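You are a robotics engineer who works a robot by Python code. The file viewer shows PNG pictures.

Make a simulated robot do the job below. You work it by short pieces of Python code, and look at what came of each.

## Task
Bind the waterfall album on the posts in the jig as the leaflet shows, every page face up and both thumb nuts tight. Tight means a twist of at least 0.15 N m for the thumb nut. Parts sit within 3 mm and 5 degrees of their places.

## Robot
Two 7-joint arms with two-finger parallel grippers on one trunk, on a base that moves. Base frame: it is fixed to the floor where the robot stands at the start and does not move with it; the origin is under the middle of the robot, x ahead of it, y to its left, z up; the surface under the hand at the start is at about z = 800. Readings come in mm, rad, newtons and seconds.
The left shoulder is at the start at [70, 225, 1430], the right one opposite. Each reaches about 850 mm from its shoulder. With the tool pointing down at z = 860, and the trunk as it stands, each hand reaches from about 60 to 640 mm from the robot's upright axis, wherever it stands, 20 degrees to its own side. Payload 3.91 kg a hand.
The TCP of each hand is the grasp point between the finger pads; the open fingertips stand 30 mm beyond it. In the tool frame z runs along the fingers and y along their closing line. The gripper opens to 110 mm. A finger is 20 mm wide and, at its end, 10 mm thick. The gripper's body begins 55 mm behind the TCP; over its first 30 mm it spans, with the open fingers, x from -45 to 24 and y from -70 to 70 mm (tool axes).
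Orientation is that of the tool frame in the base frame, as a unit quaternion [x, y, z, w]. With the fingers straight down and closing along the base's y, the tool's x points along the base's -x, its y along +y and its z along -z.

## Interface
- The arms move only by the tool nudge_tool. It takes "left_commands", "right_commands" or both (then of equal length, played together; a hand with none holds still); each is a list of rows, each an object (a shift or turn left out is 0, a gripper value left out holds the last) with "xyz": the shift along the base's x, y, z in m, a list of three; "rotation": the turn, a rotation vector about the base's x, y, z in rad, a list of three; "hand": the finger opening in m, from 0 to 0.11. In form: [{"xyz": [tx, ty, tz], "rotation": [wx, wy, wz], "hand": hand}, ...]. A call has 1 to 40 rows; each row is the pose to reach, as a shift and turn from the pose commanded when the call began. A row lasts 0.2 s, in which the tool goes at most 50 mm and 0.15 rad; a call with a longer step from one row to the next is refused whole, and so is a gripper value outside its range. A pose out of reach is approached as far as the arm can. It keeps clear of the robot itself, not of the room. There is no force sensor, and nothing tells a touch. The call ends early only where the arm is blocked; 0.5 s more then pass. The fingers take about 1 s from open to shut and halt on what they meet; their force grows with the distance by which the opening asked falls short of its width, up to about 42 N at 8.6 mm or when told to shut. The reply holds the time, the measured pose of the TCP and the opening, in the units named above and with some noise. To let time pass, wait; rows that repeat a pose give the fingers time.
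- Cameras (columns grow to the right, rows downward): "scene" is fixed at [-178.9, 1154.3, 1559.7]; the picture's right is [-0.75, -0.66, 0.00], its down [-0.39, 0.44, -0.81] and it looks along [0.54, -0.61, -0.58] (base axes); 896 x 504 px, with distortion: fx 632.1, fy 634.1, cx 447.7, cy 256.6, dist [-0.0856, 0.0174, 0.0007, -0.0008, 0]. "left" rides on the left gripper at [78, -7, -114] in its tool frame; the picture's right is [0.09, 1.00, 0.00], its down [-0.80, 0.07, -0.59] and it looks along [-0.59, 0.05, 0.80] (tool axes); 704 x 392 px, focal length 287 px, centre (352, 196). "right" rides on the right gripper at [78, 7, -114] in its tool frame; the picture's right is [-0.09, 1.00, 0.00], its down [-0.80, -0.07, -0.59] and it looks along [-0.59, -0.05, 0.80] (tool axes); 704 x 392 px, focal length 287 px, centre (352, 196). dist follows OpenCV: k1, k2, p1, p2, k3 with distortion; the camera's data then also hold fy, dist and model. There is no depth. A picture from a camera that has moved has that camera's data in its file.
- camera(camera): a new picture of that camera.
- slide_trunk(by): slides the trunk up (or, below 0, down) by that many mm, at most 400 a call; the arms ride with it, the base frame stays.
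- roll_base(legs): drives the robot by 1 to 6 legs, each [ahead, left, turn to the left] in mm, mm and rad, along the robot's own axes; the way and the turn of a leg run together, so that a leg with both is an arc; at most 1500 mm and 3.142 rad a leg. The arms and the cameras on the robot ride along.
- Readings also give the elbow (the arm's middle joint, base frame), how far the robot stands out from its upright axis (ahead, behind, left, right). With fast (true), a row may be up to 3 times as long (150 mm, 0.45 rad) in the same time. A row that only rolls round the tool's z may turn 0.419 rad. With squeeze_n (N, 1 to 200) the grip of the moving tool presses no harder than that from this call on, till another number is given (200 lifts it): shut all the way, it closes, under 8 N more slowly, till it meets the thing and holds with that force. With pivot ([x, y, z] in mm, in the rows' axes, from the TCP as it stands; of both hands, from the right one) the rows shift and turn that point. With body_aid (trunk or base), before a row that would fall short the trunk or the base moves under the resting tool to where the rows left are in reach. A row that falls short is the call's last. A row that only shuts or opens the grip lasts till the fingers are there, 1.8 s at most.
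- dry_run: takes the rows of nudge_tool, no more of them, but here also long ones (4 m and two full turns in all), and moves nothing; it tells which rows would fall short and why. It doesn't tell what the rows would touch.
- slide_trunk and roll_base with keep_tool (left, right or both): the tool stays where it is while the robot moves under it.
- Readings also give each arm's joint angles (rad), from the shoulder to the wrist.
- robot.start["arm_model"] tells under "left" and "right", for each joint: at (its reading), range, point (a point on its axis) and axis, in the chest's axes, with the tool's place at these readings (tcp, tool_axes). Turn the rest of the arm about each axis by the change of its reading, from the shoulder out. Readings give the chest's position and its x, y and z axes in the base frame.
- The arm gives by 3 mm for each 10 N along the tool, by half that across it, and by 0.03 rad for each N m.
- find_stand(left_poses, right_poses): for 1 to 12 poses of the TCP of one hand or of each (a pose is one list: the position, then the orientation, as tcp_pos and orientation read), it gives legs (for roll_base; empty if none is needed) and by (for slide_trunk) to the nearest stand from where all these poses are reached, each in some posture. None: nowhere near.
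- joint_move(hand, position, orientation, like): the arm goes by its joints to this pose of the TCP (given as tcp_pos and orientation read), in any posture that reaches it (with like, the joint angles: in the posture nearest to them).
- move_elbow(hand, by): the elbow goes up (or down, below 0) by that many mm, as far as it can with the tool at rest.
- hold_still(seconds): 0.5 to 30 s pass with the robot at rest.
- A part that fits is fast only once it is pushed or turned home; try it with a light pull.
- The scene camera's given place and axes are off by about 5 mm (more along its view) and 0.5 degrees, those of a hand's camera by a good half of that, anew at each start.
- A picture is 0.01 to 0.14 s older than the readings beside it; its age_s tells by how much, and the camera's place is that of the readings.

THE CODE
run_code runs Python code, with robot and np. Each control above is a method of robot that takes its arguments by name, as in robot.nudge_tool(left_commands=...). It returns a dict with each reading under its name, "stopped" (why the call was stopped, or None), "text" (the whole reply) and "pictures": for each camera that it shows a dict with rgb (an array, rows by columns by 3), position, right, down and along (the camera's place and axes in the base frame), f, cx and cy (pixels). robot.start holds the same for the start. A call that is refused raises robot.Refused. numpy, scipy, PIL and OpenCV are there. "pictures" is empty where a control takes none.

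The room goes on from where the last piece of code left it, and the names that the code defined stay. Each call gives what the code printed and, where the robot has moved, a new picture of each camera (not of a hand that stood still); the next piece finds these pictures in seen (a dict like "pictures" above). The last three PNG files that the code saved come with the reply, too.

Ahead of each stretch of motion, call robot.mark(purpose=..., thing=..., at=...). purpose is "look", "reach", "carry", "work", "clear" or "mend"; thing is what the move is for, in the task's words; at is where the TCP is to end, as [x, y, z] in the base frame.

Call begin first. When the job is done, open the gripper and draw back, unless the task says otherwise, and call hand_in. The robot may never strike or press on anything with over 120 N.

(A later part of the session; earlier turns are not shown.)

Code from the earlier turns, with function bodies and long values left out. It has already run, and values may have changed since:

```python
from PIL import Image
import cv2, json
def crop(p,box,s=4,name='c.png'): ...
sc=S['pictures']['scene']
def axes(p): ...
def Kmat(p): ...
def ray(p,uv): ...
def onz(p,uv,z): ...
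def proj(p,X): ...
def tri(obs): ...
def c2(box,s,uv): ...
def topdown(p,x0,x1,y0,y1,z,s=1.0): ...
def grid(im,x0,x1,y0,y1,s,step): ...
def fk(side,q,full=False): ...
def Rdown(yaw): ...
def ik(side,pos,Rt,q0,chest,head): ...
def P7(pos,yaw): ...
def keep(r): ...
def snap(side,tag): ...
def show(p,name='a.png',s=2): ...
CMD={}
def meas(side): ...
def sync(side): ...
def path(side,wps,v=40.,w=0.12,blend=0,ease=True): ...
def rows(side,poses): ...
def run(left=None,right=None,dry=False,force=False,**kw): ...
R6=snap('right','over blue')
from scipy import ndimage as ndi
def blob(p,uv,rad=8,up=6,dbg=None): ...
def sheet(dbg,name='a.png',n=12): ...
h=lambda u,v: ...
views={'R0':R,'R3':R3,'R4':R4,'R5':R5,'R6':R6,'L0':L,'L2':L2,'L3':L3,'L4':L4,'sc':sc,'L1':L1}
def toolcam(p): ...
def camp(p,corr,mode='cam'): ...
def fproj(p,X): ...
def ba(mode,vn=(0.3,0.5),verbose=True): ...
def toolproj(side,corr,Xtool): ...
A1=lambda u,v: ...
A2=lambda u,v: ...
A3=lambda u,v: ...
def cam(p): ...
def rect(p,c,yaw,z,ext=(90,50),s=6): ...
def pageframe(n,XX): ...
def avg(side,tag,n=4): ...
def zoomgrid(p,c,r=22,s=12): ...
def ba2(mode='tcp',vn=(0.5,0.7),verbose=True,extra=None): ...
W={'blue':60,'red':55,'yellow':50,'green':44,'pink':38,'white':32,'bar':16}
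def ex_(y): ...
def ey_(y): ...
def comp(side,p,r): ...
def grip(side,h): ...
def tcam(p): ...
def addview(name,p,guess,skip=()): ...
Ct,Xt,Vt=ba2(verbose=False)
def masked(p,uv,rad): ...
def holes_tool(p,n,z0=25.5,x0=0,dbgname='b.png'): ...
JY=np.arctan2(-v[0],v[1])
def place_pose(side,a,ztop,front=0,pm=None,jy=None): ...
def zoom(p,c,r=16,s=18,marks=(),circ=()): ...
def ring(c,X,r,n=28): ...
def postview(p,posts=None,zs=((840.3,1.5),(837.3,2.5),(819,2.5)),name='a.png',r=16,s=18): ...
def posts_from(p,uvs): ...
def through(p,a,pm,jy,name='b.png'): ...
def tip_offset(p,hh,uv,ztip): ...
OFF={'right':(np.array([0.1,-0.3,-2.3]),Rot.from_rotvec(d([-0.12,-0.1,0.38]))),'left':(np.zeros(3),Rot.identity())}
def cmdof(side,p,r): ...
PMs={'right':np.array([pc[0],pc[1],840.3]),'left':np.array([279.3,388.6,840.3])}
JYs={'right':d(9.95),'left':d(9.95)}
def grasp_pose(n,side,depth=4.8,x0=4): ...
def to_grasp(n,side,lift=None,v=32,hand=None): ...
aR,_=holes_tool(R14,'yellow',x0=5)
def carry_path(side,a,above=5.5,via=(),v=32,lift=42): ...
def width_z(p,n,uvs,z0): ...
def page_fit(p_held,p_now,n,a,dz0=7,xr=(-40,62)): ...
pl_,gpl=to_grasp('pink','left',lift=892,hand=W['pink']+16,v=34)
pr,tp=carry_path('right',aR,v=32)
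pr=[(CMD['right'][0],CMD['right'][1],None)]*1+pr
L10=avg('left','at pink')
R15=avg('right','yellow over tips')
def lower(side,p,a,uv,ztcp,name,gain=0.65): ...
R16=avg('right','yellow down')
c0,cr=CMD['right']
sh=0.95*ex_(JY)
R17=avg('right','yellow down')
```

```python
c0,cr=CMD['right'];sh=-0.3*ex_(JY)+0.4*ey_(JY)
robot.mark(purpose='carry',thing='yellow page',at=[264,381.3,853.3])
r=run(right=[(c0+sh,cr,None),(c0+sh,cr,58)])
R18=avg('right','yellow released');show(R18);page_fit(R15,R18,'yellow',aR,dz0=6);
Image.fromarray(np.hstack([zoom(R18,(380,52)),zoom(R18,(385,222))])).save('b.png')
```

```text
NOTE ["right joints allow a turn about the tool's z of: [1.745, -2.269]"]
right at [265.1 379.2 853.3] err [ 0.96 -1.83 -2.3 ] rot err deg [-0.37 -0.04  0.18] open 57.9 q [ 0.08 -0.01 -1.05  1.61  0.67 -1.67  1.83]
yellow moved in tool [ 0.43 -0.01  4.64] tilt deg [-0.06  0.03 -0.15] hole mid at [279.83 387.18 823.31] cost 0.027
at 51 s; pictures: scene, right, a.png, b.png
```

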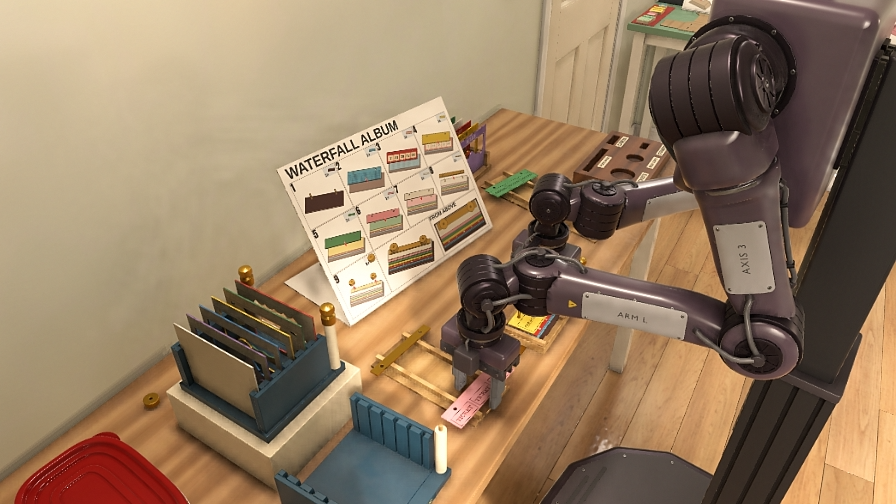

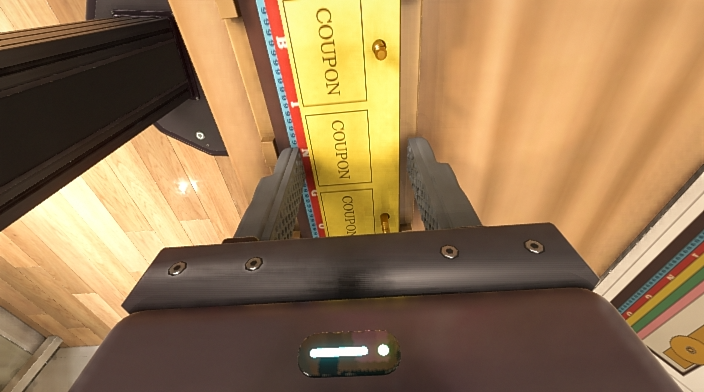

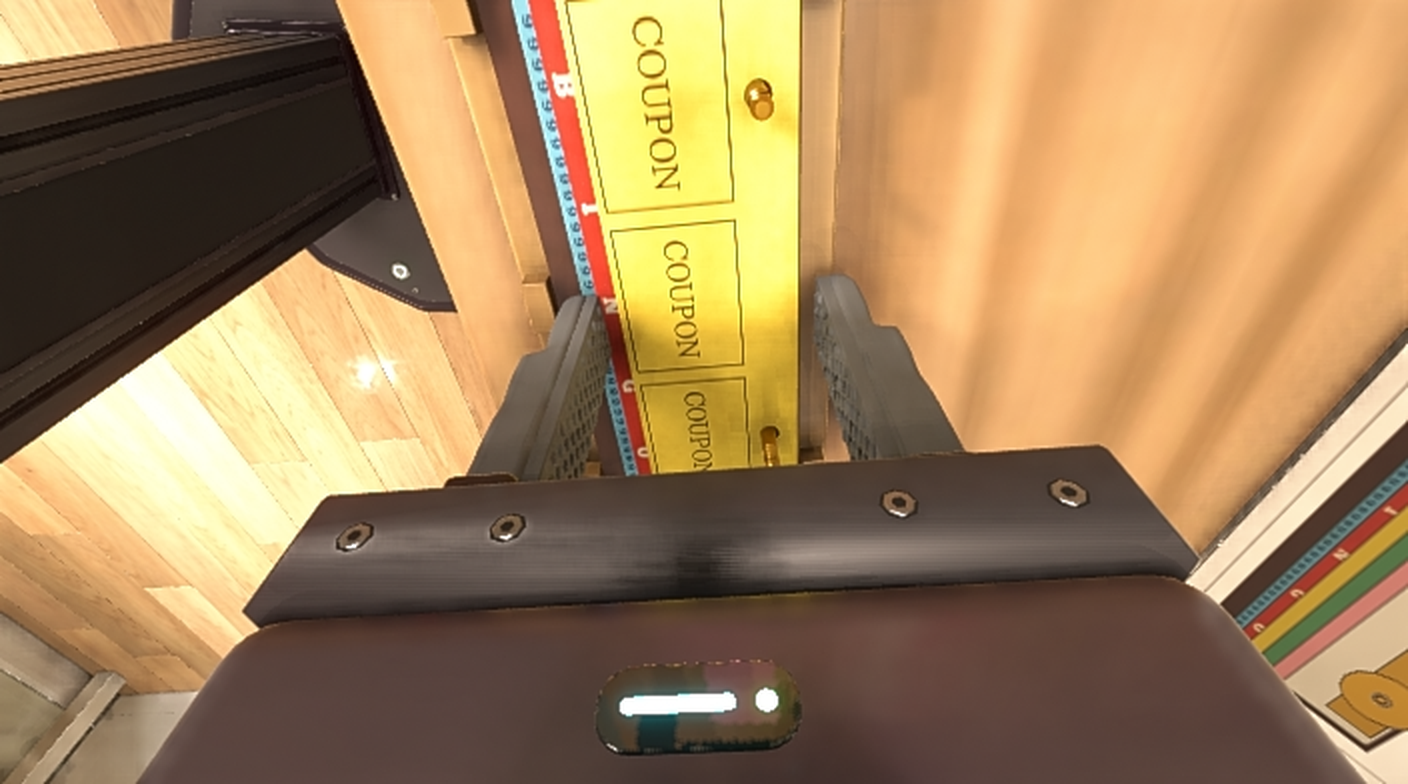

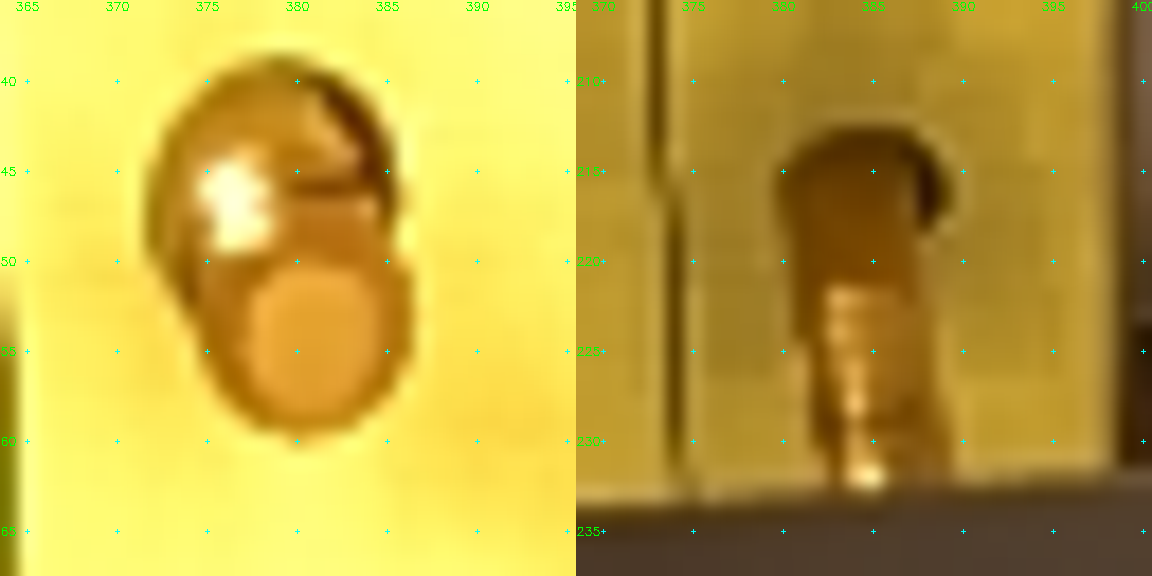

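```python
csc=camp(sc,Ct['scene'],'tcp')
print('card top corner',tri([(csc,(485.7,124)),(cam(views['L0']),(55,243))]))
print('frame front',onz(cam(R6),[h(1210,300),h(1245,0)],806),onz(cam(R6),[h(1285,255),h(1345,0)],808))
print('leaflet corners',onz(csc,[(350.5,326),(492.5,226)],798))
pr,gpr=to_grasp('green','right',lift=895,hand=W['green']+16,v=38);print(gpr,len(pr));run(right=pr,dry=True)
```

```text
card top corner (array([679.22,  21.79, 925.48]), [array([-0.3, -0.2]), array([-0.2, -0.4])])
frame front [[671.3    1.56 806.  ]
 [646.24 103.28 806.  ]] [[690.2   18.16 808.  ]
 [673.2   99.12 808.  ]]
leaflet corners [[495.87 632.33 798.  ]
 [505.71 207.55 798.  ]]
[572.96  43.69 841.53] 18
every row is in reach
at 51 s; pictures: scene
```

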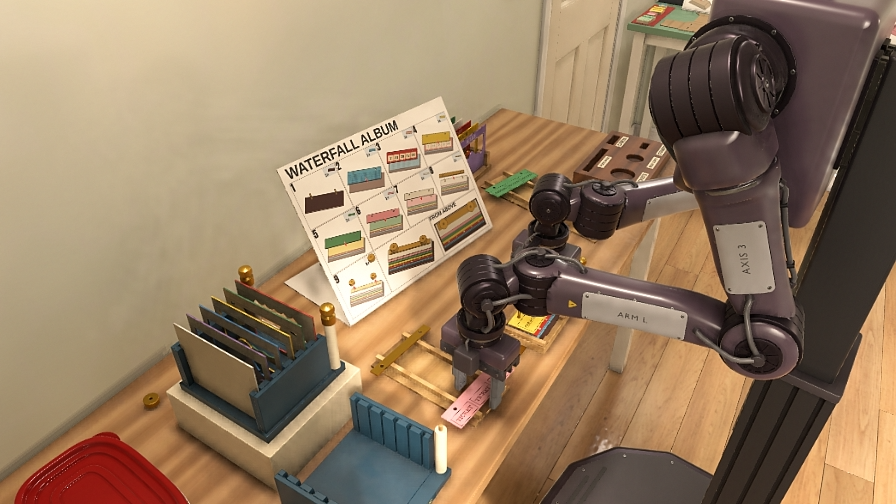

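```python
PMs['right']=PMs['right']+np.array([0.0,-0.3,0])
robot.mark(purpose='reach',thing='green page',at=list(map(float,gpr)))
r=run(right=pr)
R19=avg('right','at green');aR,_=holes_tool(R19,'green',x0=4)
```

```text
NOTE ["right joints allow a turn about the tool's z of: [2.793, -6.283]"]
right at [573.7  43.3 842.5] err [ 0.84 -0.69 -1.33] rot err deg [-0.45 -0.25  0.48] open 60.1 q [ 0.63  0.    0.09  0.82  0.4  -1.43  1.21]
holes px [369.68  54.1  377.56 224.75] tool [ 53.96  11.2   23.82 -46.04  11.14  23.82] mid [ 3.96 11.17 23.82] turn deg 0.035762831306831826
at 56 s; pictures: scene, right, b.png
```

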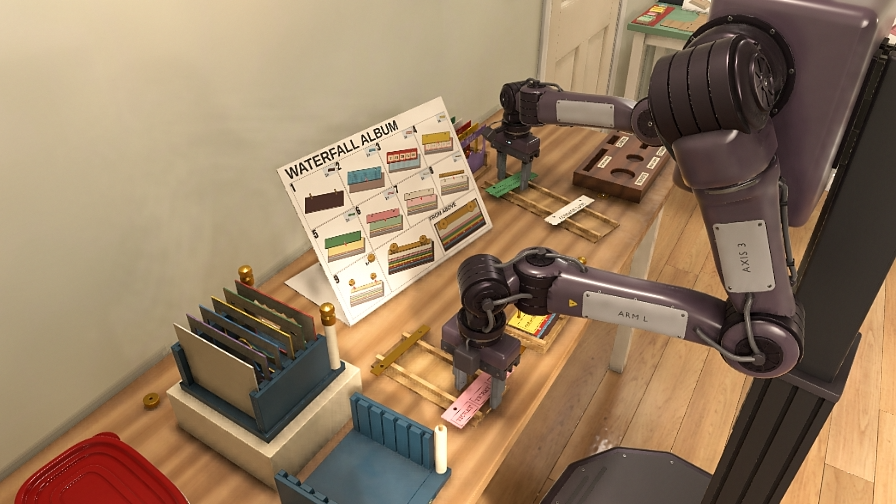

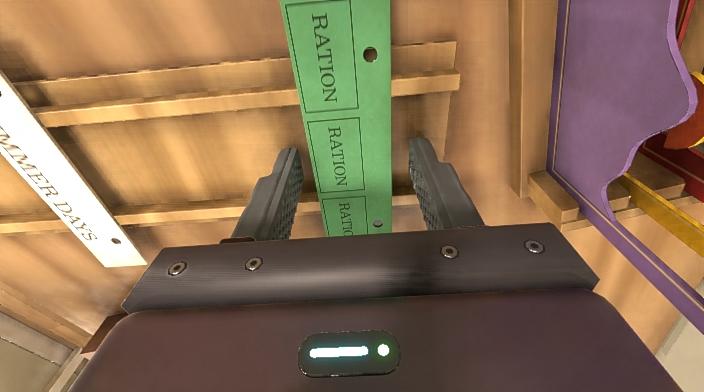

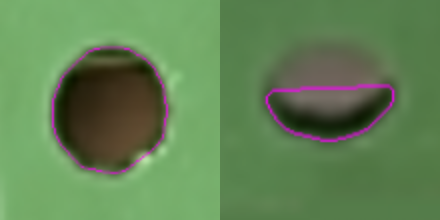

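```python
def blob(p,uv,rad=8,up=6,dbg=None):
    img=p['rgb'].astype('f4');uv=np.array(uv,float)
    for it in range(4):
        n=int(2*rad*up)+1;g=(np.arange(n)-(n-1)/2)/up
        U,V=np.meshgrid(uv[0]+g,uv[1]+g)
        w=cv2.remap(img,U.astype('f4'),V.astype('f4'),cv2.INTER_CUBIC,borderMode=cv2.BORDER_REPLICATE)
        rr=np.hypot(U-uv[0],V-uv[1]);bg=np.median(w[(rr>rad*0.68)&(rr<rad)],0)
        D=np.linalg.norm(w-bg,axis=2);th=min(0.45*np.percentile(D[rr<rad*0.6],92),0.2*np.linalg.norm(bg))
        lab,k=ndi.label(ndi.binary_opening(D>th,iterations=1))
        m=np.zeros(lab.shape,bool)
        for i in range(1,k+1):
            s=lab==i
            if (s&(rr<rad*0.62)).sum()>0.5*s.sum(): m|=s
        if not m.any(): m=(D>th)&(rr<rad*.7)
        hull=cv2.convexHull(cv2.findNonZero(m.astype('u1')));m=np.zeros(m.shape,'u1');cv2.fillConvexPoly(m,hull,1);m=m>0
        if it==3 and dbg is not None:
            v=np.clip(w,0,255).astype('u1').copy();cv2.polylines(v,[hull],True,(255,0,255),1);dbg.append(cv2.resize(v,(110,110)))
        uv=np.array([U[m].mean(),V[m].mean()])
    return uv,m.sum()/up/up
aR,_=holes_tool(R19,'green',x0=4,dbgname=None)
assert aR[0,2]<26.5
robot.mark(purpose='reach',thing='green page',at=list(map(float,gpr)))
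r=run(left=grip('left',0),right=grip('right',0),squeeze_n=15)
L11=avg('left','pink gripped');R20=avg('right','green gripped')
aL,_=holes_tool(L11,'pink',x0=3,dbgname='a.png');aR,_=holes_tool(R20,'green',x0=4)
```

```text
holes px [369.98  54.19 377.55 224.11] tool [ 53.77  11.36  24.64 -46.23  11.18  24.64] mid [ 3.77 11.27 24.64] turn deg 0.10103347804485371
NOTE ["left joints allow a turn about the tool's z of: [0.698, -2.793]", "right joints allow a turn about the tool's z of: [2.793, -6.283]"]
left at [217.5 617.2 842.3] err [-0.76  0.04 -0.75] rot err deg [0.25 0.08 0.22] open 37.3 q [-0.49 -0.11  0.18  2.06  0.55 -1.55  0.85]
right at [574.1  43.6 842.4] err [ 1.24 -0.39 -1.43] rot err deg [-0.04 -0.02 -0.  ] open 43.1 q [ 0.63  0.    0.1   0.81  0.4  -1.43  1.22]
holes px [338.41  48.68 327.98 221.18] tool [ 52.02  -9.82  26.38 -47.98  -9.99  26.38] mid [ 2.02 -9.9  26.38] turn deg 0.09965254309997532
holes px [373.14  54.58 380.43 224.38] tool [ 53.52  12.73  24.48 -46.48  13.02  24.48] mid [ 3.52 12.87 24.48] turn deg -0.16769335891006512
at 59 s; pictures: scene, right, left, a.png, b.png
```

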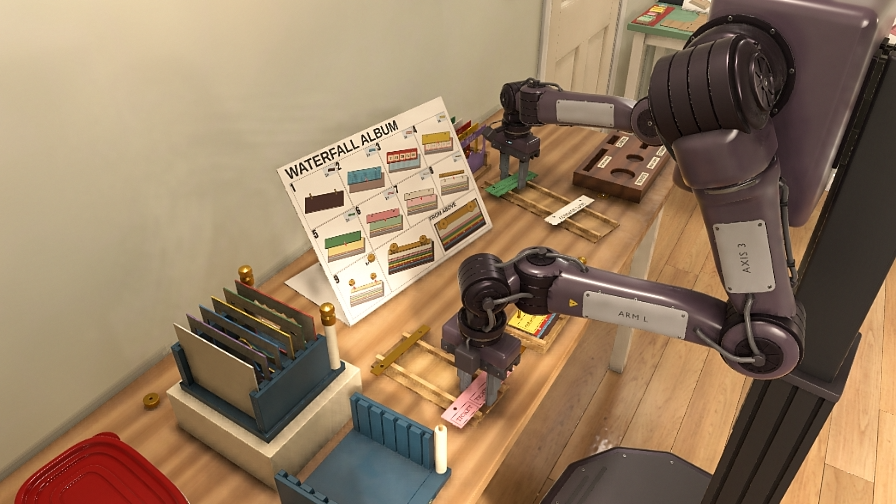

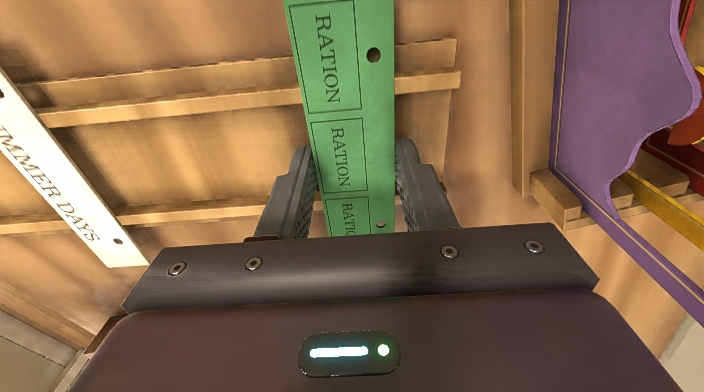

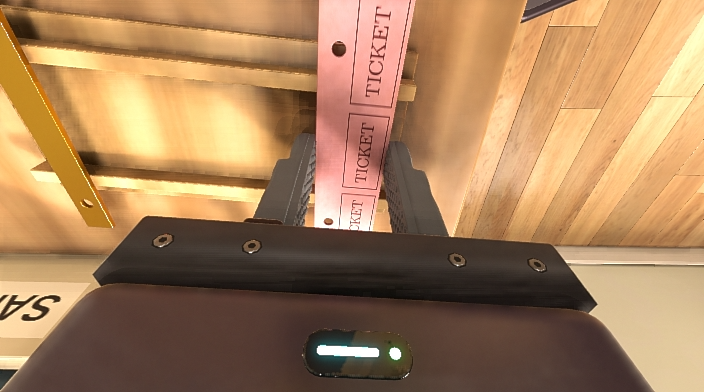

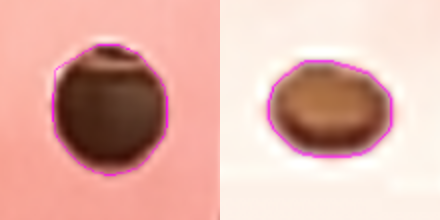

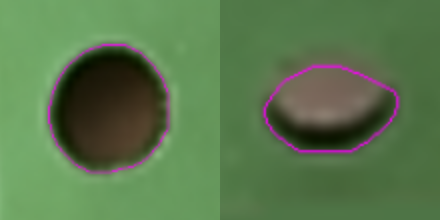

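```python
aR=onz(tcam(R20),[(373.14,54.58),(380.4,223.9)],25.0);print(aR)
pr,tp=carry_path('right',aR,via=[(440,110,900)],v=36)
robot.mark(purpose='carry',thing='green page',at=list(map(float,tp)))
r=run(right=pr)
R21=avg('right','green over tips');through(R21,aR,PMs['right'],JYs['right'])
```

```text
[[ 53.42  12.75  25.  ]
 [-46.54  13.04  25.  ]]
NOTE ["right joints allow a turn about the tool's z of: [1.571, -2.094]"]
right at [265.4 384.8 871.2] err [-1.32  1.78 -1.9 ] rot err deg [ 0.04 -0.09  0.25] open 43.1 q [ 0.11 -0.   -1.06  1.64  0.65 -1.73  1.87]
hole px [373.14  54.58] tip predicted [374.55  57.36] tip if centred [372.33  52.01]
hole px [380.4 223.9] tip predicted [381.52 220.63] tip if centred [379.69 218.06]
at 63 s; pictures: scene, right, b.png
```

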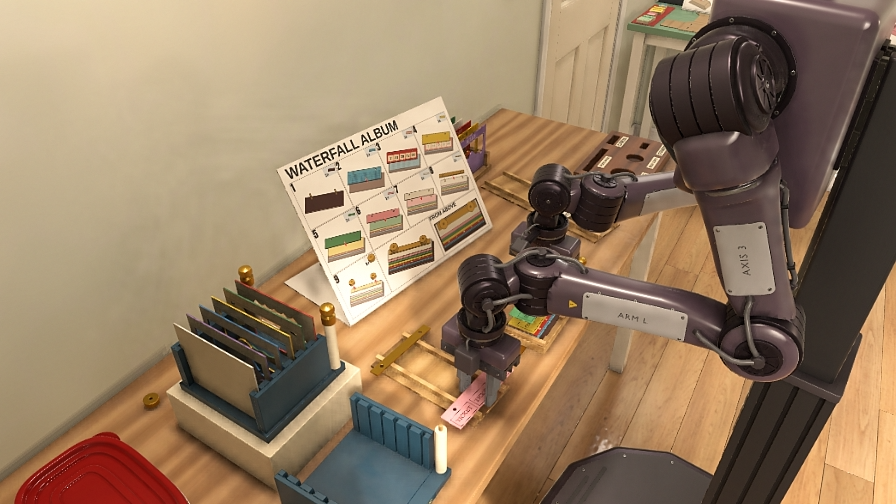

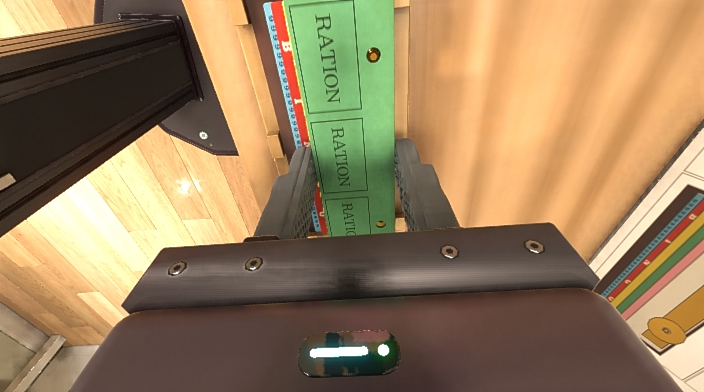

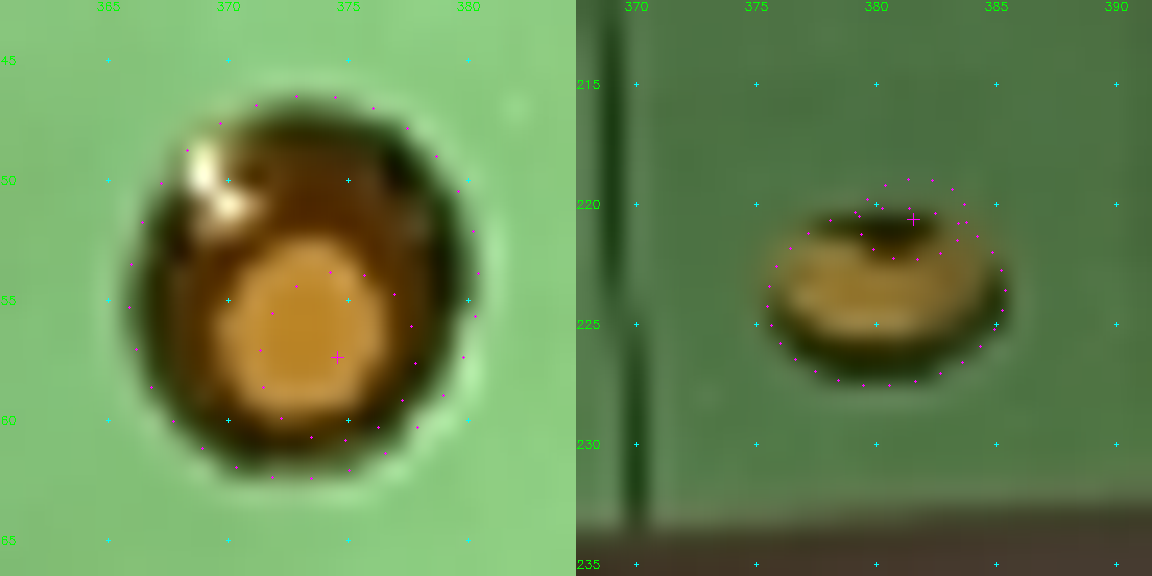

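```python
dd=lower('right',R21,aR,(373.0,56.2),834.8+25.0,'green page',gain=0.65)
R22=avg('right','green down');through(R22,aR,PMs['right'],JYs['right']);page_fit(R21,R22,'green',aR,dz0=0);
```

```text
shift [ 0.52 -1.7 ] page above tip 6.053722955157582
NOTE ["right joints allow a turn about the tool's z of: [1.745, -2.269]"]
right at [268.  382.  861.6] err [ 0.94  0.08 -0.5 ] rot err deg [ 0.04 -0.09  0.25] open 43.1 q [ 0.09 -0.01 -1.04  1.62  0.65 -1.7   1.85]
hole px [373.14  54.58] tip predicted [370.82  54.17] tip if centred [373.64  56.18]
hole px [380.4 223.9] tip predicted [379.36 227.04] tip if centred [380.89 227.94]
green moved in tool [ 0.    0.   -0.03] tilt deg [-0.09  0.01  0.  ] hole mid at [280.13 387.63 836.65] cost 0.007
at 64 s; pictures: scene, right, b.png
```

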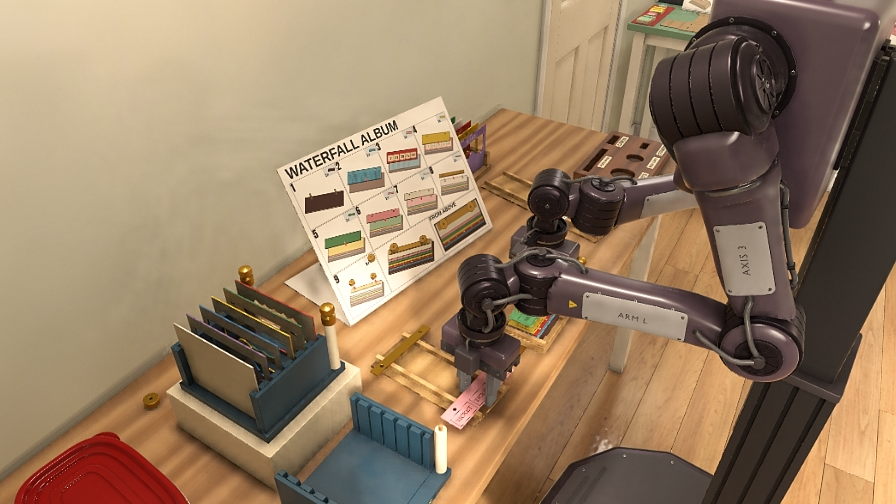

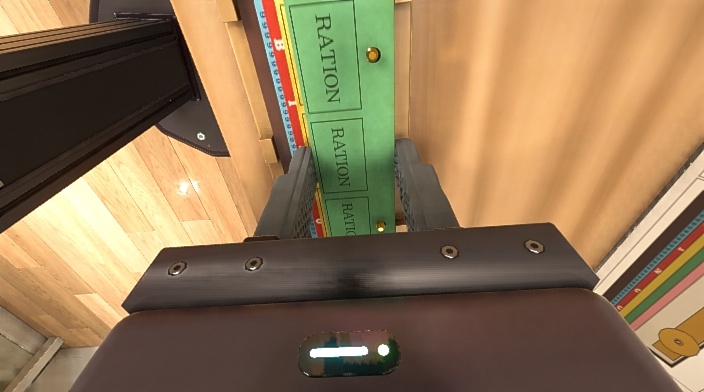

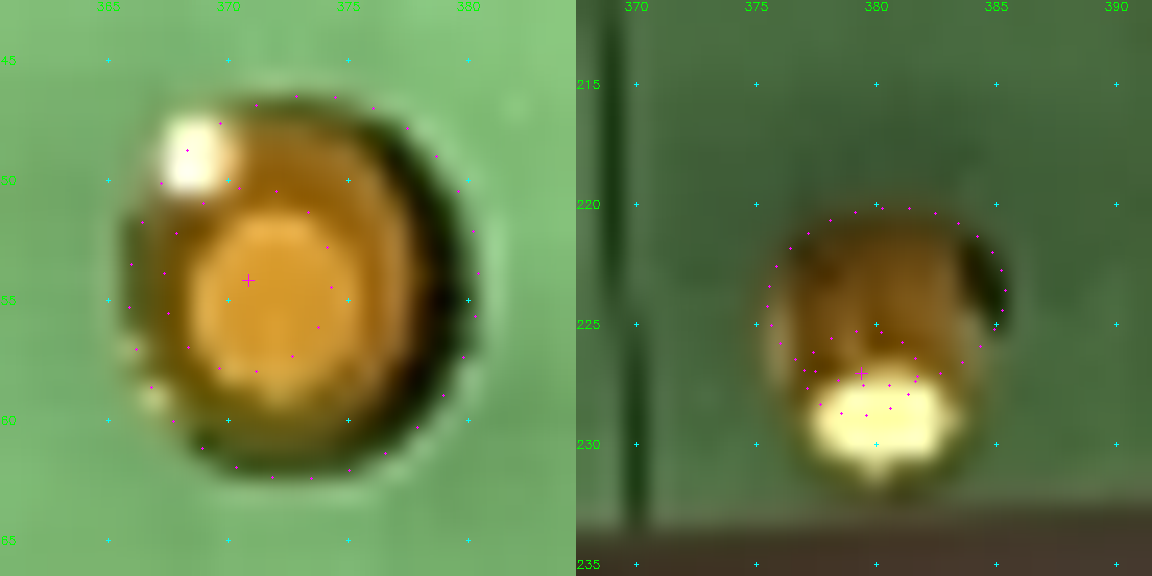

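```python
c0,cr=CMD['right'];t=c0-0.4*ex_(JY)+[0,0,-1.5]
robot.mark(purpose='carry',thing='green page',at=[267,382,858.5])
r=run(right=[(t,cr,None),(t,cr,W['green']+8)])
R23=avg('right','green released');show(R23);page_fit(R21,R23,'green',aR,dz0=8);
```

```text
NOTE ["right joints allow a turn about the tool's z of: [1.745, -2.269]"]
right at [267.  383.  860.2] err [ 0.34  1.15 -0.4 ] rot err deg [-0.05 -0.01  0.25] open 52.5 q [ 0.09 -0.01 -1.04  1.61  0.65 -1.69  1.85]
green moved in tool [0.03 0.18 8.28] tilt deg [-0.02 -0.25  0.13] hole mid at [279.25 388.66 826.91] cost 0.03
at 65 s; pictures: scene, right, a.png
```

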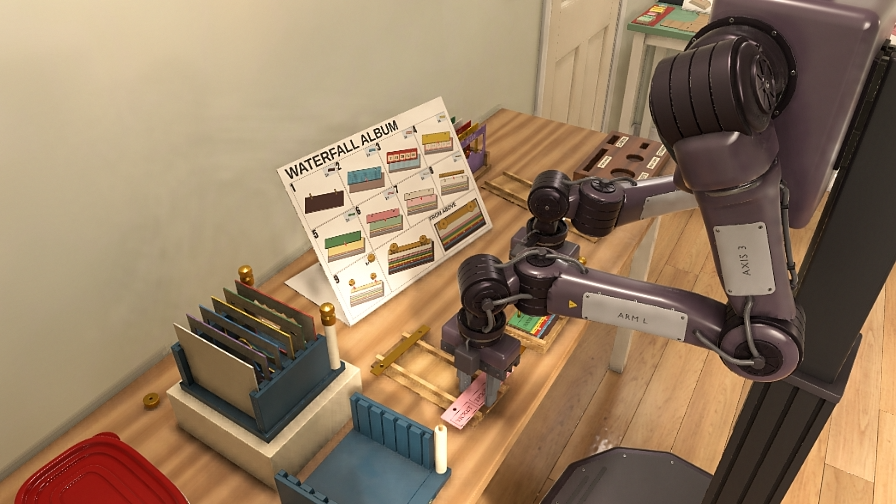

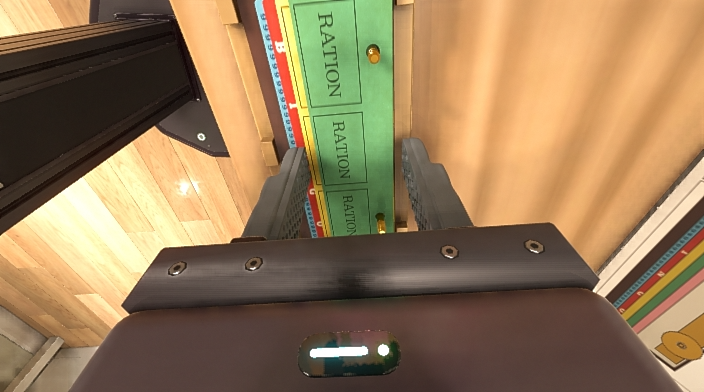

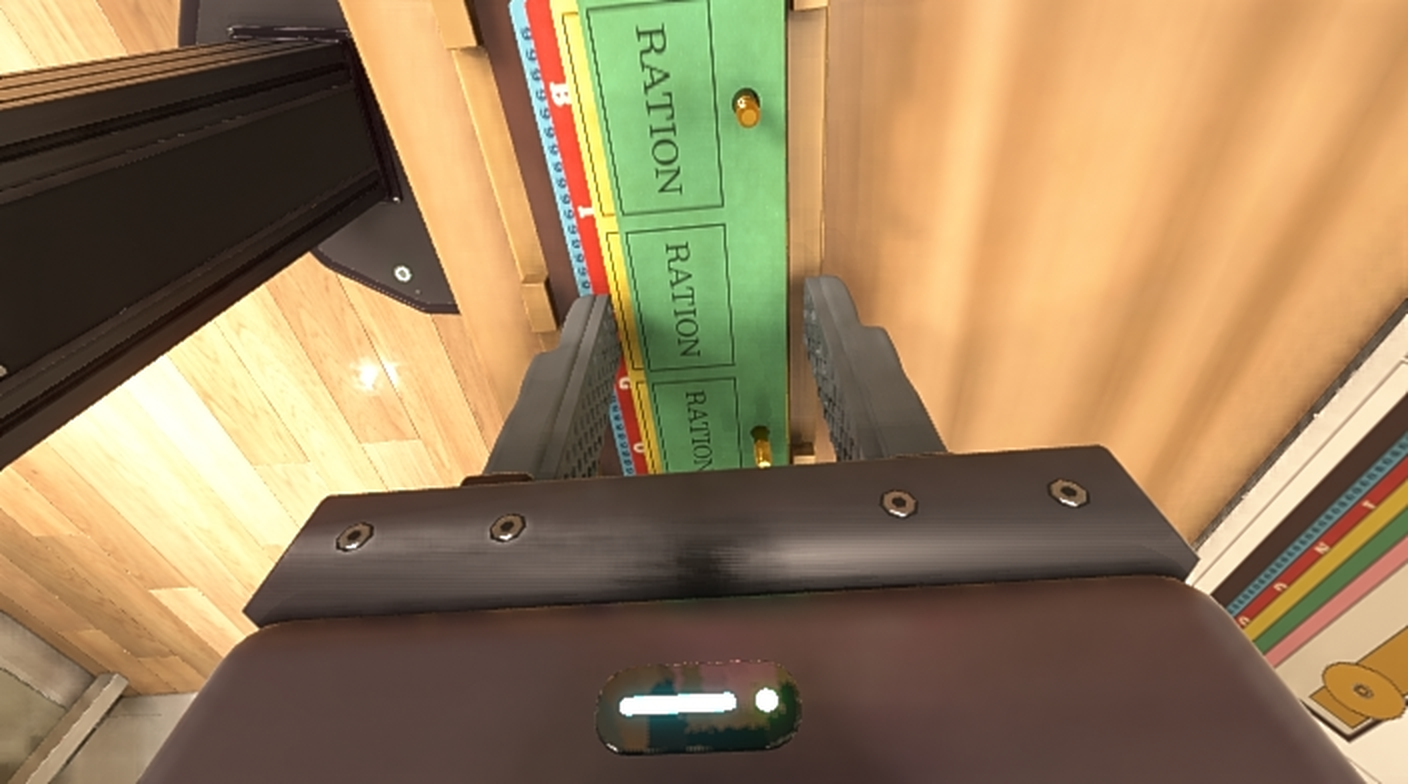

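```python
PMs['right']=PMs['right']+np.array([-0.2,-0.4,0])
pr,gpr=to_grasp('white','right',lift=895,hand=W['white']+16,v=38)
pl_,tp=carry_path('left',aL,v=30)
pl_=[(CMD['left'][0],CMD['left'][1],None)]*2+pl_
print(len(pr),len(pl_),'closest y gap',min(l[0][1]-r_[0][1] for l,r_ in zip(pl_+[pl_[-1]]*10,pr)))
robot.mark(purpose='carry',thing='pink page',at=list(map(float,tp)))
r=run(left=pl_,right=pr)
R24=avg('right','at white');aR,_=holes_tool(R24,'white',x0=4,dbgname='a.png')
L12=avg('left','pink over tips');through(L12,aL,PMs['left'],JYs['left']);page_fit(L11,L12,'pink',aL,dz0=0);
```

```text
15 16 closest y gap 235.8794963737796
NOTE ["left joints allow a turn about the tool's z of: [1.92, -1.571]", "right joints allow a turn about the tool's z of: [2.443, -5.76]"]
left at [268.4 390.3 872.1] err [-0.12  0.33 -1.68] rot err deg [ 0.12 -0.25 -0.03] open 37.3 q [-0.17  0.25 -0.71  1.98  0.54 -1.71  1.9 ]
right at [402.7  55.5 842. ] err [ 0.45  0.06 -1.73] rot err deg [-0.29 -0.26  0.32] open 49.3 q [-0.    0.04 -0.06  1.64  0.63 -1.64  1.11]
holes px [359.01  53.29 370.53 223.31] tool [ 54.47   6.6   25.07 -45.53   6.72  25.07] mid [ 4.47  6.66 25.07] turn deg -0.06718571657330126
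hole px [338.41  48.68] tip predicted [340.75  44.67] tip if centred [338.92  46.5 ]
hole px [327.98 221.18] tip predicted [329.47 214.7 ] tip if centred [328.58 215.58]
pink moved in tool [ 0.06  0.01 -0.1 ] tilt deg [ 0.12  0.05 -0.04] hole mid at [278.68 390.02 845.89] cost 0.053
at 69 s; pictures: scene, right, left, a.png, b.png
```

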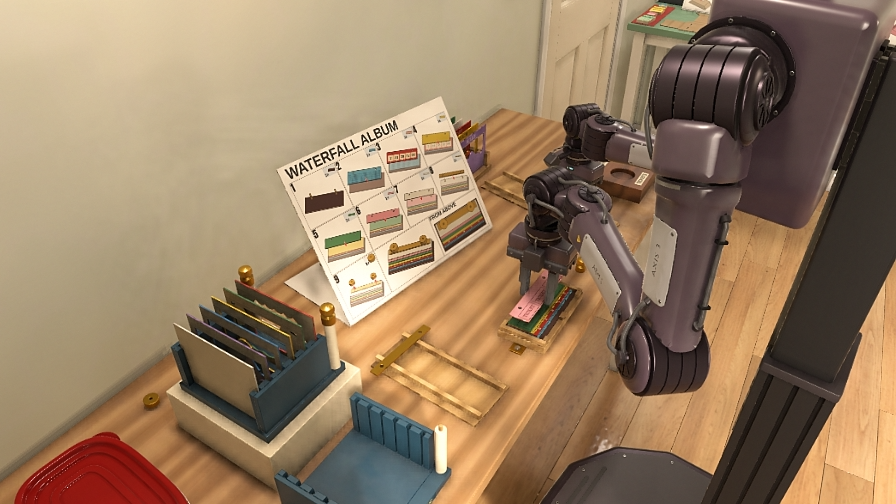

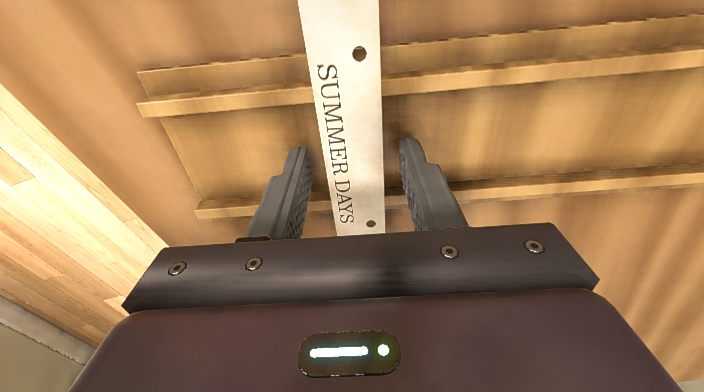

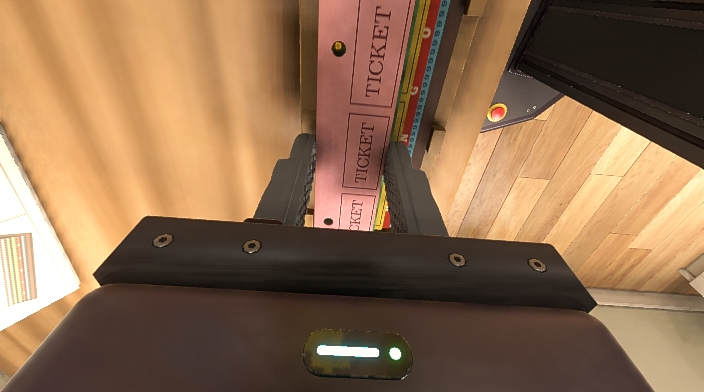

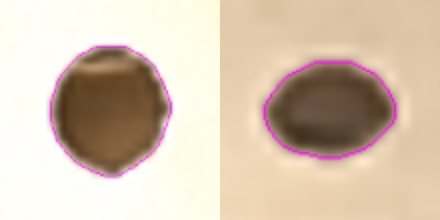

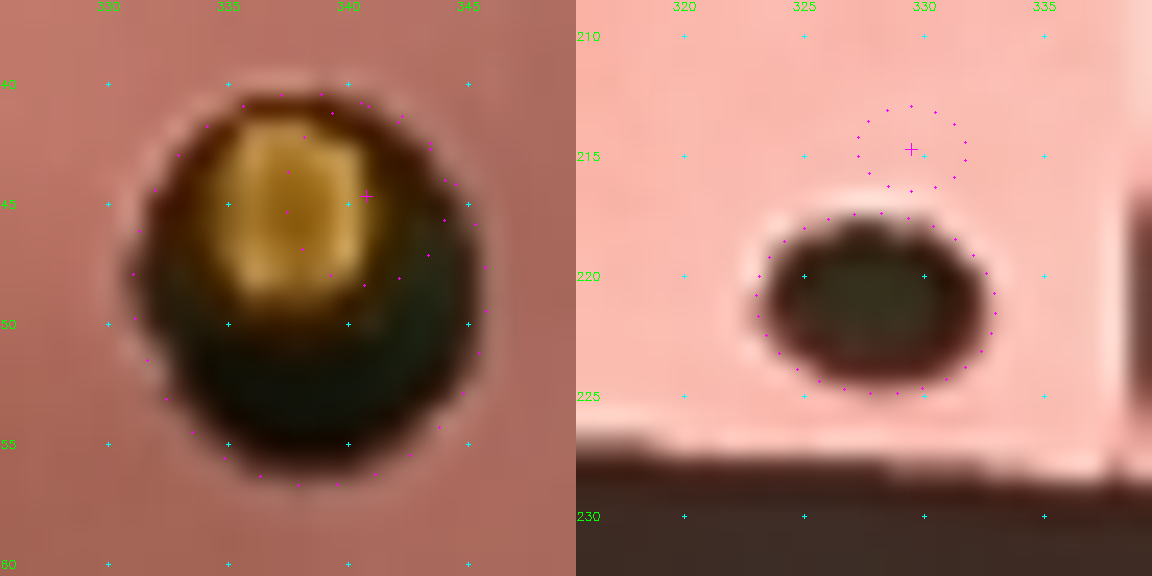

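```python
dd=lower('left',L12,aL,(337.5,45.2),834.5+26.4,'pink page',gain=0.55)
L13=avg('left','pink down');through(L13,aL,PMs['left'],JYs['left']);page_fit(L12,L13,'pink',aL,dz0=0);
```

```text
shift [ 0.78 -0.33] page above tip 5.447806093539725
NOTE ["left joints allow a turn about the tool's z of: [2.094, -1.571]"]
left at [268.3 389.3 861.3] err [-0.64 -0.49 -1.2 ] rot err deg [ 0.12 -0.25 -0.03] open 37.3 q [-0.18  0.23 -0.69  1.95  0.54 -1.67  1.88]
hole px [338.41  48.68] tip predicted [338.83  51.51] tip if centred [337.87  50.98]
hole px [327.98 221.18] tip predicted [327.68 226.99] tip if centred [327.38 226.77]
pink moved in tool [ 0.    0.   -0.03] tilt deg [ 0.08 -0.01 -0.  ] hole mid at [278.58 389.08 835.02] cost 0.005
at 71 s; pictures: scene, left, b.png
```

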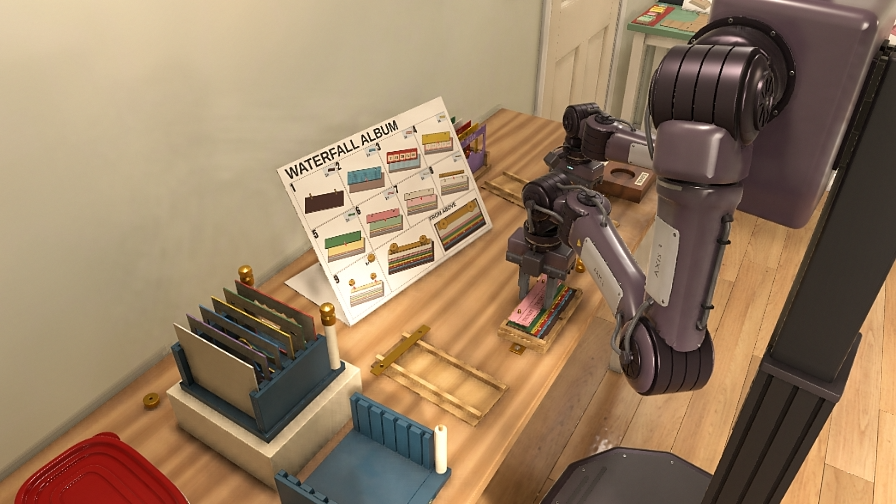

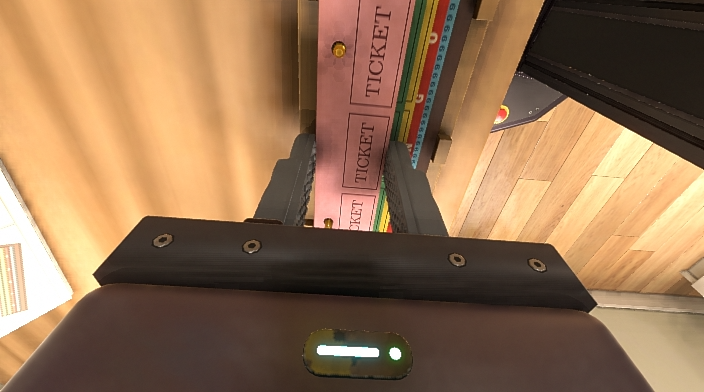

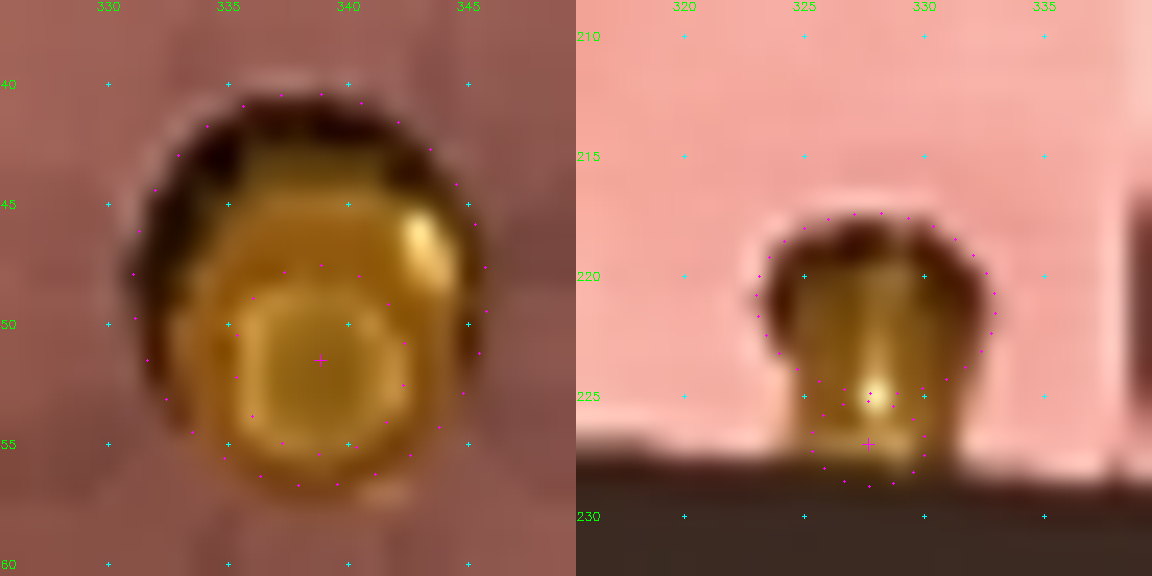

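```python
c0,cr=CMD['left'];t=c0+[0,0,-1.5]
robot.mark(purpose='carry',thing='pink page',at=[268.5,389.3,859.5])
r=run(left=[(t,cr,None),(t,cr,W['pink']+8)],right=grip('right',None)+grip('right',0),squeeze_n=15)
L14=avg('left','pink released');show(L14);page_fit(L12,L14,'pink',aL,dz0=6);
R25=avg('right','white gripped');aR,_=holes_tool(R25,'white',x0=4)
```

```text
NOTE ["left joints allow a turn about the tool's z of: [2.094, -1.571]", "right joints allow a turn about the tool's z of: [2.443, -5.76]"]
left at [268.9 390.3 859.5] err [-0.04  0.51 -1.5 ] rot err deg [ 0.1  -0.09 -0.03] open 46.2 q [-0.18  0.23 -0.69  1.95  0.54 -1.67  1.88]
right at [402.9  55.9 841.7] err [ 0.65  0.46 -2.03] rot err deg [-0.28  0.07  0.24] open 31.6 q [ 0.    0.05 -0.06  1.63  0.63 -1.65  1.12]
pink moved in tool [ 0.05  0.1  -1.43] tilt deg [15.22 -0.04 -0.  ] hole mid at [279.02 390.   834.59] cost 0.033
holes px [359.48  52.62 370.83 222.54] tool [ 54.62   6.83  25.63 -45.38   6.94  25.63] mid [ 4.62  6.89 25.63] turn deg -0.06766675636871587
at 73 s; pictures: scene, right, left, a.png, b.png
```

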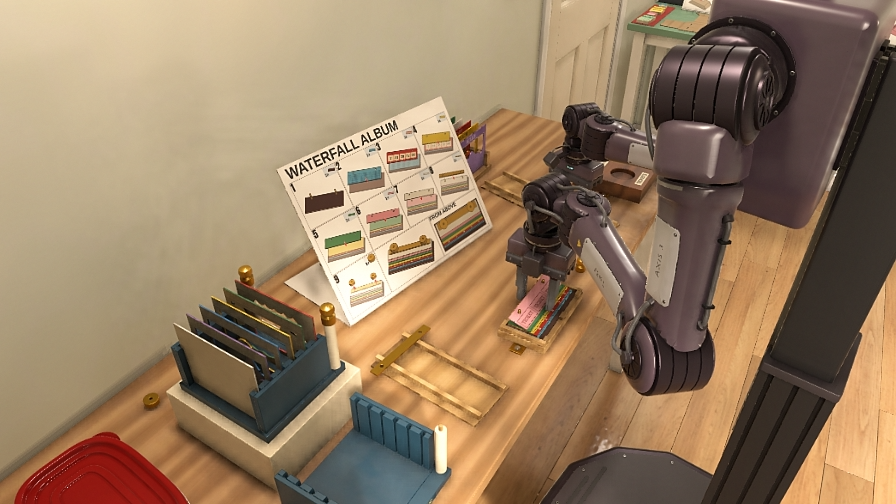

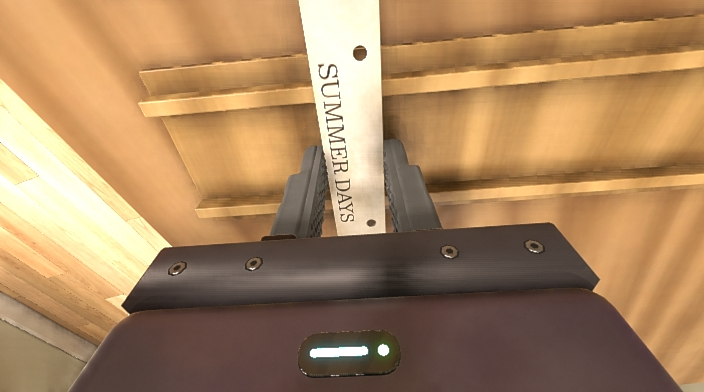

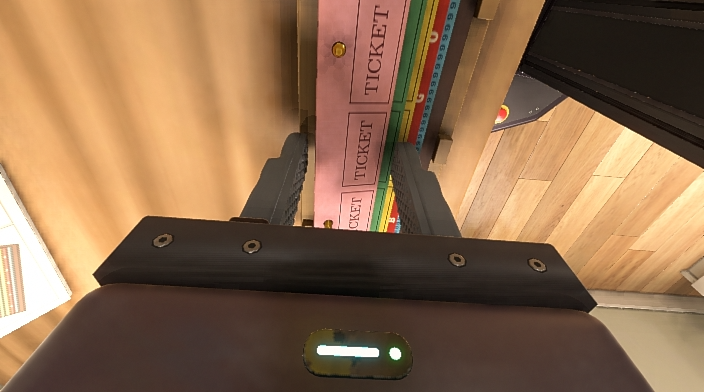

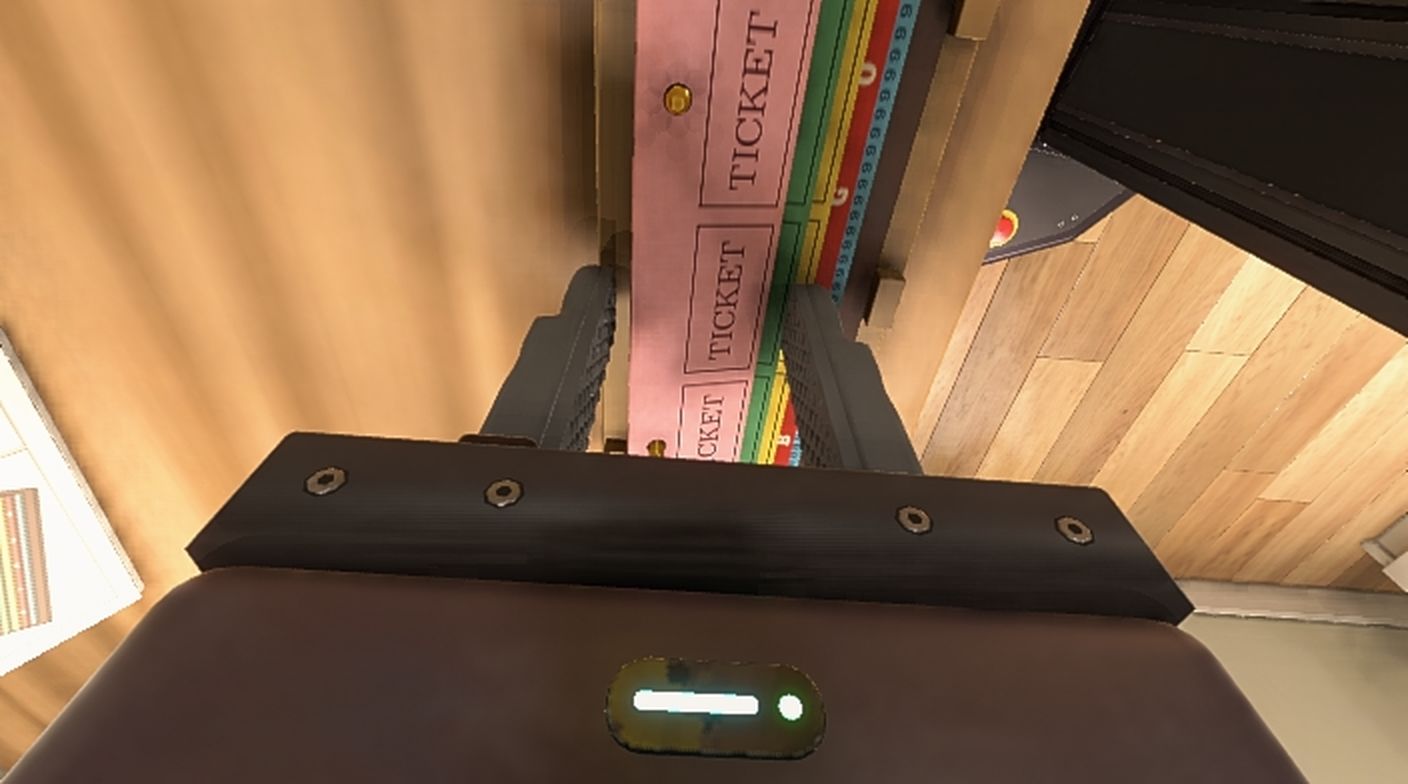

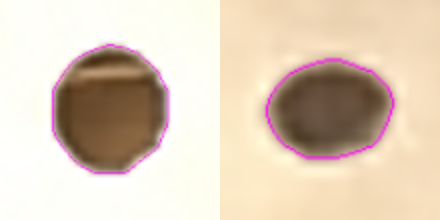

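```python
Image.fromarray(np.vstack([np.hstack([zoom(L14,(338,49),12,24),zoom(L14,(328,222),12,24)]),np.hstack([zoom(L14,(311,140),24,12),zoom(L14,(392,150),24,12)])])).save('a.png')
tc=tcam(L14);print('spine',onz(tc,[(316.3,140)],22.6),'pad',onz(tc,[(307.5,134)],30))
```

```text
spine [  9.75 -18.18  22.6 ] pad [  9.19 -23.6   30.  ]
at 73 s; pictures: a.png
```

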